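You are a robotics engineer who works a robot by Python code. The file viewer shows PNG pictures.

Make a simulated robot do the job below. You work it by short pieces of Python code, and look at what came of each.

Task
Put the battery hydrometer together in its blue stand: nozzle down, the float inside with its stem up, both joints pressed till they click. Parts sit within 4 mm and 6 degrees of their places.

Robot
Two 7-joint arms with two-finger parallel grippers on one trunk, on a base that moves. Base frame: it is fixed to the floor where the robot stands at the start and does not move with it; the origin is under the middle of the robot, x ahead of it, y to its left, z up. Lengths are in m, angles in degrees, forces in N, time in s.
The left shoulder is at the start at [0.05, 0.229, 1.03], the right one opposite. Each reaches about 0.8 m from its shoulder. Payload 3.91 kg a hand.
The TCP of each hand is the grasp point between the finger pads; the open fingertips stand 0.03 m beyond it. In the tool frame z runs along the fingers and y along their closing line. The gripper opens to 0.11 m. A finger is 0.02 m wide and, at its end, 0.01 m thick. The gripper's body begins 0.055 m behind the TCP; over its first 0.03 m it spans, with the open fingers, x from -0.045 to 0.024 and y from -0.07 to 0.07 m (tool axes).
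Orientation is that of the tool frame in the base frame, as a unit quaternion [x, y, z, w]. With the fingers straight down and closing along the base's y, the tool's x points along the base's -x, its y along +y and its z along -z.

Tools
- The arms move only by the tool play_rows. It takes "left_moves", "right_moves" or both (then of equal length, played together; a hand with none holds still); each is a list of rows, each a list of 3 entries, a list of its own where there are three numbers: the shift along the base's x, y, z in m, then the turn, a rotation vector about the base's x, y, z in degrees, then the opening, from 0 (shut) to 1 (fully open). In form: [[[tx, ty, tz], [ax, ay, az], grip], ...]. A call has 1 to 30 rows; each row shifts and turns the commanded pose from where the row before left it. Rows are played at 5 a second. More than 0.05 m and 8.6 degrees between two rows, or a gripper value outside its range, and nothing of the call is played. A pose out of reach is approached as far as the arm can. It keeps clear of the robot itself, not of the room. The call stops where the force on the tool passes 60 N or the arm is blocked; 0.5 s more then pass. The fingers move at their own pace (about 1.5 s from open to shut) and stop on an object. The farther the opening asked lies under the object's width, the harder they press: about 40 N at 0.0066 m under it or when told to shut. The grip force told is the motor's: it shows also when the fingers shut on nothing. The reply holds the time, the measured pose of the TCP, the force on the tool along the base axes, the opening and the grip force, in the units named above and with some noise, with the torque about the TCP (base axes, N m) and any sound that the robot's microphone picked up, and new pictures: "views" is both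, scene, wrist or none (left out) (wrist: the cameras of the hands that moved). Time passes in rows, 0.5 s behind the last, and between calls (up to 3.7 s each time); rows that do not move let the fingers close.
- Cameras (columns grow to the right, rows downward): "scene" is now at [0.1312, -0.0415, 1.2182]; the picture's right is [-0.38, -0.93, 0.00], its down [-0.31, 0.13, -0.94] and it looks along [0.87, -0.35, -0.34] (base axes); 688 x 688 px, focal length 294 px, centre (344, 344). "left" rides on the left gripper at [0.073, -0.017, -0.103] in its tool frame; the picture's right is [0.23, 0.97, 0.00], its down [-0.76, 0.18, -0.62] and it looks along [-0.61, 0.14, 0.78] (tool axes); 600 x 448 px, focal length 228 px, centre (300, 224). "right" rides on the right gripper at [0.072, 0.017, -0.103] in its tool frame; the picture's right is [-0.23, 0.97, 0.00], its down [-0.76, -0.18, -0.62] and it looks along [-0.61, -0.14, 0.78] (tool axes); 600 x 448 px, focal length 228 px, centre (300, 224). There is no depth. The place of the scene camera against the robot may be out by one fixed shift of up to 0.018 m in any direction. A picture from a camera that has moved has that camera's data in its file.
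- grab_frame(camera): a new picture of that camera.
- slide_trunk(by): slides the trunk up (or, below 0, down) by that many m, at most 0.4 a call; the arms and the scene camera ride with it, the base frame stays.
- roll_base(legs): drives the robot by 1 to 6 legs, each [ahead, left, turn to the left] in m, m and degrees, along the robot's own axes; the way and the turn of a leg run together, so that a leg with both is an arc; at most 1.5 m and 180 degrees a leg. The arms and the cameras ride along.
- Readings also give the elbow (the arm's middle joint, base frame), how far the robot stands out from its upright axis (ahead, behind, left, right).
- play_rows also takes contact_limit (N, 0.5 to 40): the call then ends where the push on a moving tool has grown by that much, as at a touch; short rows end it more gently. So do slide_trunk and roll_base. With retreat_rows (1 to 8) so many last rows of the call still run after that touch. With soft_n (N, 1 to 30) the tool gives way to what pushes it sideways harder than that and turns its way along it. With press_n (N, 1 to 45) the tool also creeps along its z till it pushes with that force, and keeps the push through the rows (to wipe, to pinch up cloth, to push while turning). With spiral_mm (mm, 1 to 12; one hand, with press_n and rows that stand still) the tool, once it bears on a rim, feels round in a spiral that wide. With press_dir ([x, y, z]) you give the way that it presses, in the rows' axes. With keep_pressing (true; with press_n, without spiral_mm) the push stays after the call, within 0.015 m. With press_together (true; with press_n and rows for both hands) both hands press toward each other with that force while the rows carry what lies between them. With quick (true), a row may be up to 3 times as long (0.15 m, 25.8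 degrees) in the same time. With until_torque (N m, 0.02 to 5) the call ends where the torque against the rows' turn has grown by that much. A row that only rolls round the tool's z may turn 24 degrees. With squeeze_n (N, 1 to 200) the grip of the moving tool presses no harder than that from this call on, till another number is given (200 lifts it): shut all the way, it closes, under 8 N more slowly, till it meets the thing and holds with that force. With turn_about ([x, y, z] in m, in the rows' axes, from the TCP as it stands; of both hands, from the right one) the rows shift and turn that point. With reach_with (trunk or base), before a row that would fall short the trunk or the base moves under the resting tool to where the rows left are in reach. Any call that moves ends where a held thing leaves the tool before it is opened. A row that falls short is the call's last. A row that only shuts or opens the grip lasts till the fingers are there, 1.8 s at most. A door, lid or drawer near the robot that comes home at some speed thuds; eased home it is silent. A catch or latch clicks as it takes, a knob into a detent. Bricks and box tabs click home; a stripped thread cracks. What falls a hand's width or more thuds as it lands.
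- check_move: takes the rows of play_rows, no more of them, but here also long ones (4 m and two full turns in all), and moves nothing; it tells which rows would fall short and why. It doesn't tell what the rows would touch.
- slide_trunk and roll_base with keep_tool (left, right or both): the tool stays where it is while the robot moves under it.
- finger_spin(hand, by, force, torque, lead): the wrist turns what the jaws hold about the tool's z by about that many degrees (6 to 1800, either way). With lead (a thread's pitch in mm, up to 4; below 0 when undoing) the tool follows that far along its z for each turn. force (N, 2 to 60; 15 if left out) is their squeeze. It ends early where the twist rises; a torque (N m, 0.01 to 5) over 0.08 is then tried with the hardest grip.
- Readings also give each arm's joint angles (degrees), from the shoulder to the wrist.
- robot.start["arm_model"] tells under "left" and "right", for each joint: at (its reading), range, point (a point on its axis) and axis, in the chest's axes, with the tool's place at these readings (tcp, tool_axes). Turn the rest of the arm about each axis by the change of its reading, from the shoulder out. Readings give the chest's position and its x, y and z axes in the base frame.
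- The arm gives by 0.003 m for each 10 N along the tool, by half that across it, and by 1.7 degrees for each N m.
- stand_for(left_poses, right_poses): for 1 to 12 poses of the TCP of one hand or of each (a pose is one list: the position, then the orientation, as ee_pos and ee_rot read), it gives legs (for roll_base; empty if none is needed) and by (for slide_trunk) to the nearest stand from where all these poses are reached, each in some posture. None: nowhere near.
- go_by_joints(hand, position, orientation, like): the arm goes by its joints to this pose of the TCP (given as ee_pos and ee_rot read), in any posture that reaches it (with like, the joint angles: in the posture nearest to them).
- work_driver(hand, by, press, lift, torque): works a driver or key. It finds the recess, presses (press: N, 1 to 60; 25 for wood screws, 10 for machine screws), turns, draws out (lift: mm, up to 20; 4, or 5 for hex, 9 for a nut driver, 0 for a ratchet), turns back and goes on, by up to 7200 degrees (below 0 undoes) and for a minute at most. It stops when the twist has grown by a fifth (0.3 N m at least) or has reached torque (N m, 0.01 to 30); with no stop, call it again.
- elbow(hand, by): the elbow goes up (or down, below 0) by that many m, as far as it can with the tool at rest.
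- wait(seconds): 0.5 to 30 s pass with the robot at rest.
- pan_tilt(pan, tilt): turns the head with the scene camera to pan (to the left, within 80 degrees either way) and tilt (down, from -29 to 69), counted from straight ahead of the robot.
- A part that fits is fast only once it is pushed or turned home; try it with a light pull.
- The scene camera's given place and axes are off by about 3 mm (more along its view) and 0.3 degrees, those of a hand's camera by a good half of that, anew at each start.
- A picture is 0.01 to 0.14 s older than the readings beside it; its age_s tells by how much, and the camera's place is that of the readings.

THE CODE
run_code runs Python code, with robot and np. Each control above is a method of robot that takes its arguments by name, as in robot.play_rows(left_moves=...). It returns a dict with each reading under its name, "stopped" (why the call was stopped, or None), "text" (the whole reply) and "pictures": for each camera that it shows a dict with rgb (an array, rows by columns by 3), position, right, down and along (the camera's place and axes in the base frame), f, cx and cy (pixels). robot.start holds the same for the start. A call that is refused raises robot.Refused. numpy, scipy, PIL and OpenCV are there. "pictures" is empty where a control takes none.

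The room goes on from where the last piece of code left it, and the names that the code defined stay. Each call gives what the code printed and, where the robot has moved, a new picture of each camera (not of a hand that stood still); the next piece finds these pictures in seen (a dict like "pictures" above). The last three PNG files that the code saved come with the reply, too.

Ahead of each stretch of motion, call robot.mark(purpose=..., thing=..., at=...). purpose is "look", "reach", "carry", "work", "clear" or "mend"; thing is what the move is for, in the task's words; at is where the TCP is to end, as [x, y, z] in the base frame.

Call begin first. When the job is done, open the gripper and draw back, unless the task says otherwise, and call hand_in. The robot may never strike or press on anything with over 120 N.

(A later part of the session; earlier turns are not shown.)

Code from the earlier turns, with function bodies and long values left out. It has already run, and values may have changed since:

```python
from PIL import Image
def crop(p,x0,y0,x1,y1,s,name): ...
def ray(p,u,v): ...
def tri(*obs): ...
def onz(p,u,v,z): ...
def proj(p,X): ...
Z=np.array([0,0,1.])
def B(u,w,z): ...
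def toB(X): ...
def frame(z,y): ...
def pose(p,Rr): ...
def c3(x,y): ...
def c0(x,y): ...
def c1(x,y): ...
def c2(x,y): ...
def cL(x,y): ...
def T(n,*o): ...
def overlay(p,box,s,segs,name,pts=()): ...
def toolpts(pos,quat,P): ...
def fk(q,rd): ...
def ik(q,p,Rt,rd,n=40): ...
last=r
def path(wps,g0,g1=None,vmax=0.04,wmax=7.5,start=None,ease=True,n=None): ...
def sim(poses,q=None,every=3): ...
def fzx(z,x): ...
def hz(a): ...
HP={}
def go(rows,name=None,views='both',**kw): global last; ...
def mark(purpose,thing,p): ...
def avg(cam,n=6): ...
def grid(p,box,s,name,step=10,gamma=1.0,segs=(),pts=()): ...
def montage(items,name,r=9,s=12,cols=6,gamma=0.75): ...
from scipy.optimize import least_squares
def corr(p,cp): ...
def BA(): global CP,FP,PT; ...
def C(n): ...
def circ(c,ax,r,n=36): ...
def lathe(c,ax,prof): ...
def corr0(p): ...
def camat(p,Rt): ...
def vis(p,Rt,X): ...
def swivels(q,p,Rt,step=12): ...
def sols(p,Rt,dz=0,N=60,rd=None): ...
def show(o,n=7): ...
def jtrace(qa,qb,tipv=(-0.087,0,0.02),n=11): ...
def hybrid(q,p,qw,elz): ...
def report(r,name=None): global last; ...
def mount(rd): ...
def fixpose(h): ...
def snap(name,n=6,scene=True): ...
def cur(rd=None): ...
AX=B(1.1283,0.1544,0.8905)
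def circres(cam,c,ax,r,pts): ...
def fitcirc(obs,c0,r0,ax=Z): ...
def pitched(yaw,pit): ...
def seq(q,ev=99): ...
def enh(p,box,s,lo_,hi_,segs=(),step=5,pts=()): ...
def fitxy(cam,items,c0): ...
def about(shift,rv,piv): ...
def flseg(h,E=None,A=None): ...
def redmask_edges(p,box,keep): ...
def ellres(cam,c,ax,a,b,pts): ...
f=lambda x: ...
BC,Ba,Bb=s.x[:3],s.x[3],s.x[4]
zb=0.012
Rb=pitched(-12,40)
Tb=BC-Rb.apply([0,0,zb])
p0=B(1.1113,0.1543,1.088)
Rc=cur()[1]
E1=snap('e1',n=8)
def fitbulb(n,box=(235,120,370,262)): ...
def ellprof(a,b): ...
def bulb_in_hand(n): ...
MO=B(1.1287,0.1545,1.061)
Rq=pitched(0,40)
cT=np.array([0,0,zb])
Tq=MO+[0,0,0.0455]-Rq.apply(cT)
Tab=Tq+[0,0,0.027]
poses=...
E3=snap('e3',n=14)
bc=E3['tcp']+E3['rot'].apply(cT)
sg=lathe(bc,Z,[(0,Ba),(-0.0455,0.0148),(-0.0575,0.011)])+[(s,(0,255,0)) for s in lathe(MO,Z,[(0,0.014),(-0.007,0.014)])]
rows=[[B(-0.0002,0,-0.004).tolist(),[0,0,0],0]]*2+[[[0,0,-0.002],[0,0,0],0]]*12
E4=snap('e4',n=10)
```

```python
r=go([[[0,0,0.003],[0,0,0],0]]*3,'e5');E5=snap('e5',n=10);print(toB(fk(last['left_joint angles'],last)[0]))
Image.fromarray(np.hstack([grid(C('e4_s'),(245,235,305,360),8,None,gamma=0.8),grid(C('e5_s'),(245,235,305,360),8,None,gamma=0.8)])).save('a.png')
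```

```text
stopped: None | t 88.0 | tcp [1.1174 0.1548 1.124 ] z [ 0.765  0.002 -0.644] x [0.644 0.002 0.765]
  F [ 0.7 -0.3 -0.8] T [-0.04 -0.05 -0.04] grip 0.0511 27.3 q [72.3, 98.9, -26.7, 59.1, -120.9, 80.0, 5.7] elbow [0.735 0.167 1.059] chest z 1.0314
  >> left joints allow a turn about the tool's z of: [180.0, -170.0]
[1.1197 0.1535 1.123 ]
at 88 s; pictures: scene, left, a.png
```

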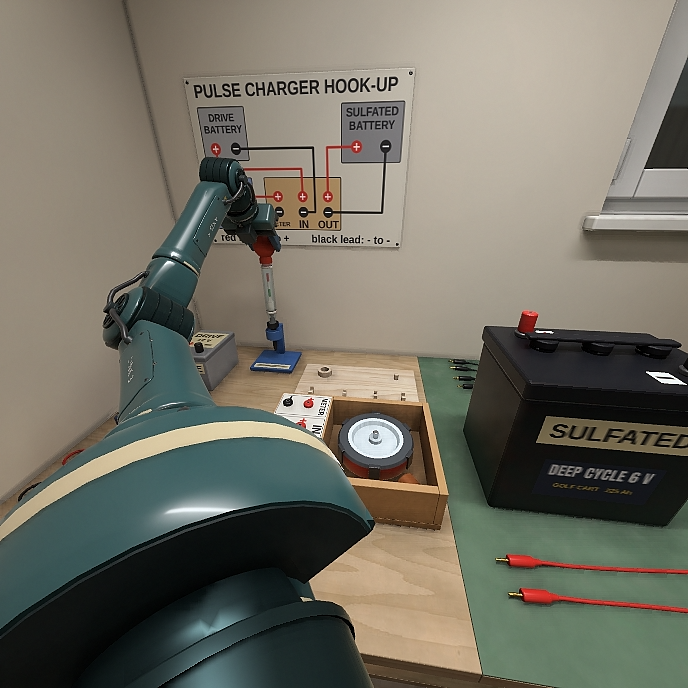

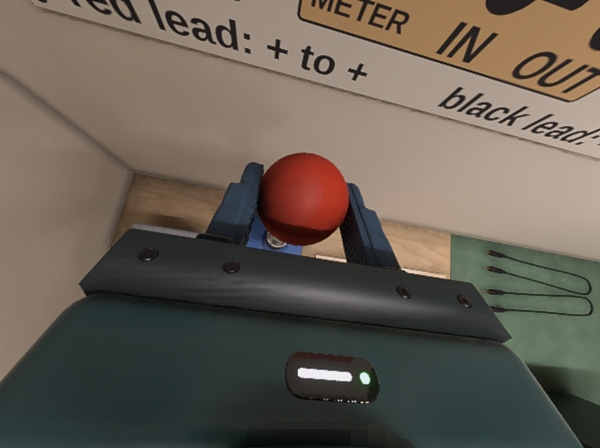

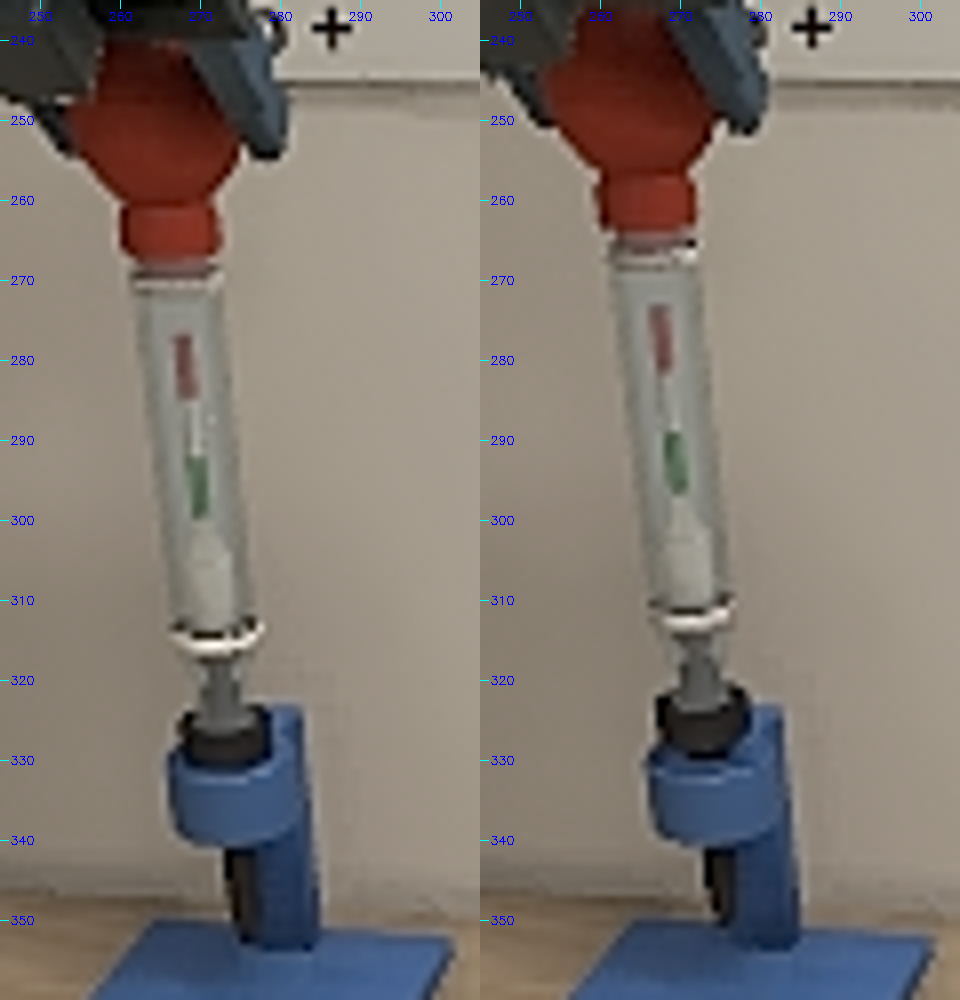

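```python
r=go([[[0,0,-0.003],[0,0,0],0]]*3+[[[0,0,-0.001],[0,0,0],0]],'e6',contact_limit=5)
assert toB(r['left_ft_force'])[2]>0.8 or toB(fk(last['left_joint angles'],last)[0])[2]<1.1155
p0,Rc=cur()
end=B(0.99,0.165,1.14)
rows,poses=path([(p0+B(-0.05,0,0.015),Rc),(end,Rc)],0.8,1.0,vmax=0.03,start=(p0,Rc))
rows=[[[0,0,0],[0,0,0],0.75]]+rows
sim(poses)
mark('clear','hydrometer',end)
r=go(rows,'f1');F1=snap('f1',n=12)
up=[(np.array([AX+B(0.001,0,-0.08),AX+B(0.001,0,0.26)]),(0,255,0))]
Image.fromarray(np.hstack([grid(C('f1_s'),(240,225,310,380),7,None,gamma=0.8),grid(C('f1_s'),(240,225,310,380),7,None,gamma=0.8,segs=up),grid(C('f1'),(250,80,350,235),7,None,gamma=0.8,segs=up)])).save('a.png')
Image.fromarray(np.hstack([grid(HP['b0_s'],(100,300,688,620),1.3,None,step=100),grid(HP['f1_s'],(100,300,688,620),1.3,None,step=100)])).save('b.png')
```

```text
stopped: None | t 89.1 | tcp [1.1173 0.1543 1.1155] z [ 0.767  0.004 -0.641] x [ 0.641 -0.001  0.767]
  F [-0.   0.6  3.6] T [ 0.01 -0.08  0.04] grip 0.0511 27.5 q [73.6, 101.1, -32.6, 60.6, -117.4, 77.3, 7.4] elbow [0.729 0.174 1.061] chest z 1.0315
  >> left joints allow a turn about the tool's z of: [180.0, -160.0]
0 [1.109 0.154 1.119] [  75.  103.  -35.   64. -116.   78.    9.] err 0.0000 elbow [0.72 0.18 1.06] wrist [0.96 0.15 1.24]
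3 [1.042 0.156 1.135] [  81.  115.  -42.   80. -109.   82.   16.] err 0.0000 elbow [0.67 0.22 1.07] wrist [0.9  0.16 1.26]
6 [0.99  0.165 1.14 ] [  85.  122.  -44.   90. -106.   85.   19.] err 0.0000 elbow [0.64 0.24 1.06] wrist [0.84 0.16 1.26]
stopped: None | t 91.6 | tcp [0.9898 0.1651 1.1381] z [ 0.766  0.004 -0.643] x [ 0.643 -0.002  0.766]
  F [-0.7  0.2 -0.4] T [-0.01  0.02 -0.01] grip 0.1096 0.0 q [84.7, 122.4, -43.7, 90.3, -105.4, 84.9, 18.7] elbow [0.636 0.242 1.06 ] chest z 1.0313
  >> left joints allow a turn about the tool's z of: [190.0, -160.0]
at 92 s; pictures: scene, left, a.png, b.png
```

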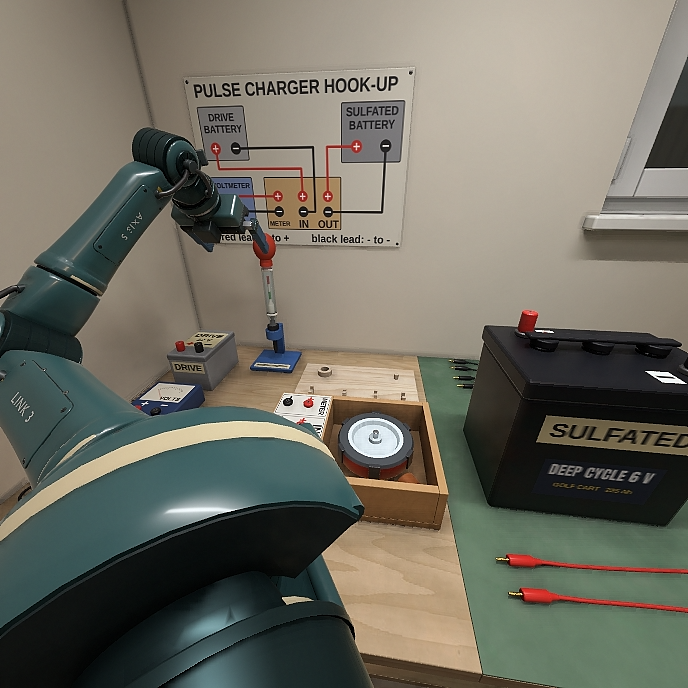

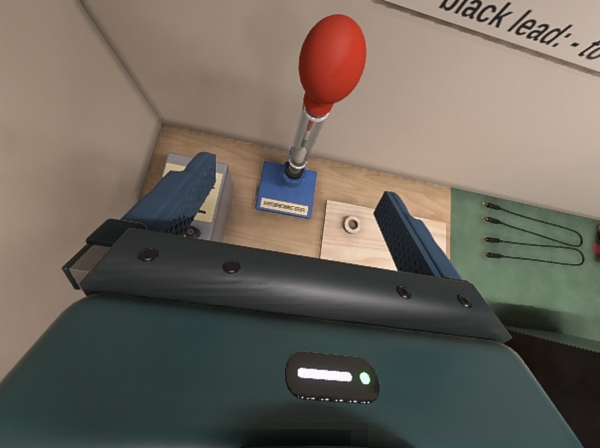

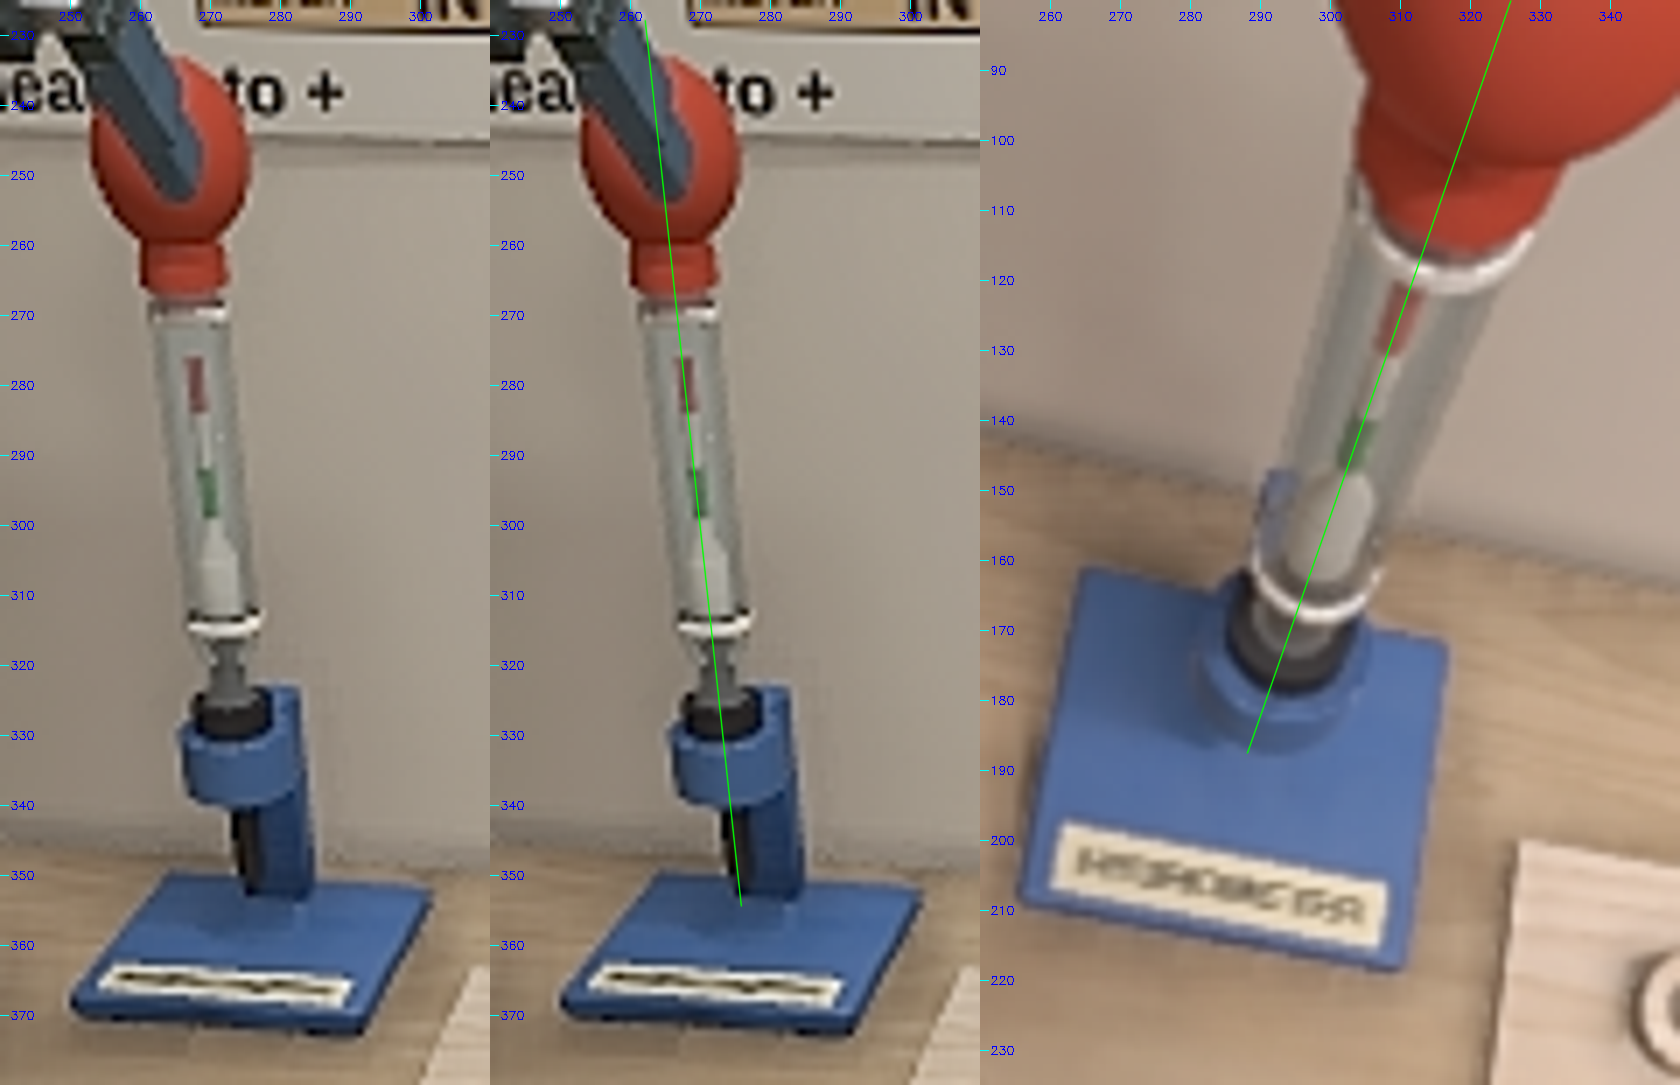

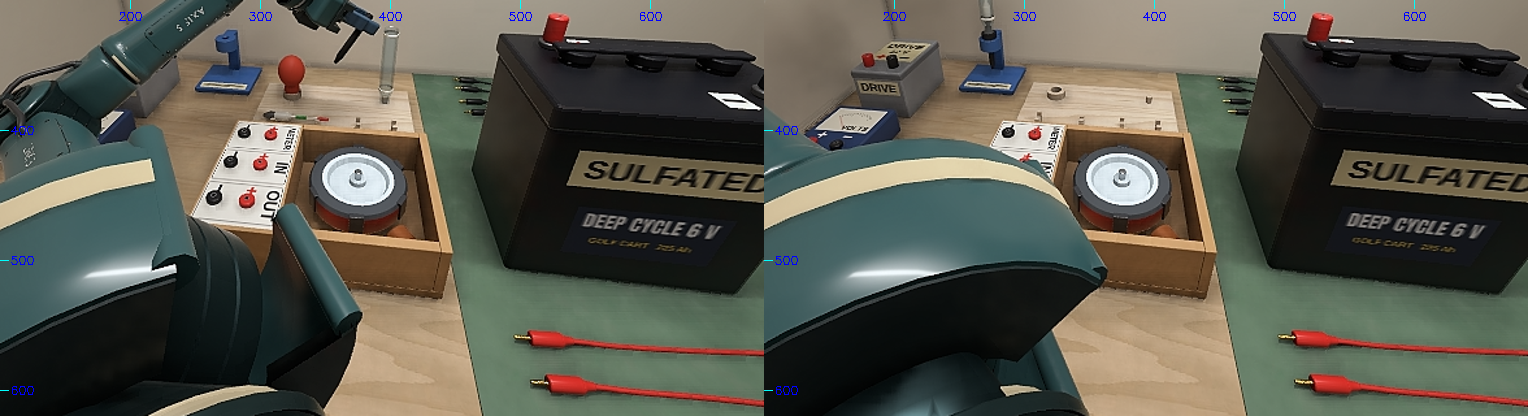

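```python
E={'f1':redmask_edges(HP['f1'],(285,5,380,125),lambda u,v:v<85),'f1_s':redmask_edges(HP['f1_s'],(245,228,285,275),lambda u,v:(u>270 and v<257) or (u<259 and 247<v<257))}
cams={n:C(n) for n in E}
s=least_squares(lambda x:np.concatenate([ellres(cams[n],x,Z,Ba+0.0002,Bb,E[n]) for n in E]),B(1.129,0.154,1.106),x_scale=1e-3,loss='soft_l1')
d=s.x-B(1.130,0.154,0.8905);print(toB(s.x),toB(d),'lean deg',np.degrees(np.arctan2(np.linalg.norm(d[:2]),d[2])),'expected bulb centre z 1.1065')
```

```text
[1.1309 0.154  1.1054] [0.0009 0.     0.2149] lean deg 0.23018454222082085 expected bulb centre z 1.1065
at 92 s; pictures: none, as the robot has not moved
```

Request:
hand_in()

```text
Handed in.
```

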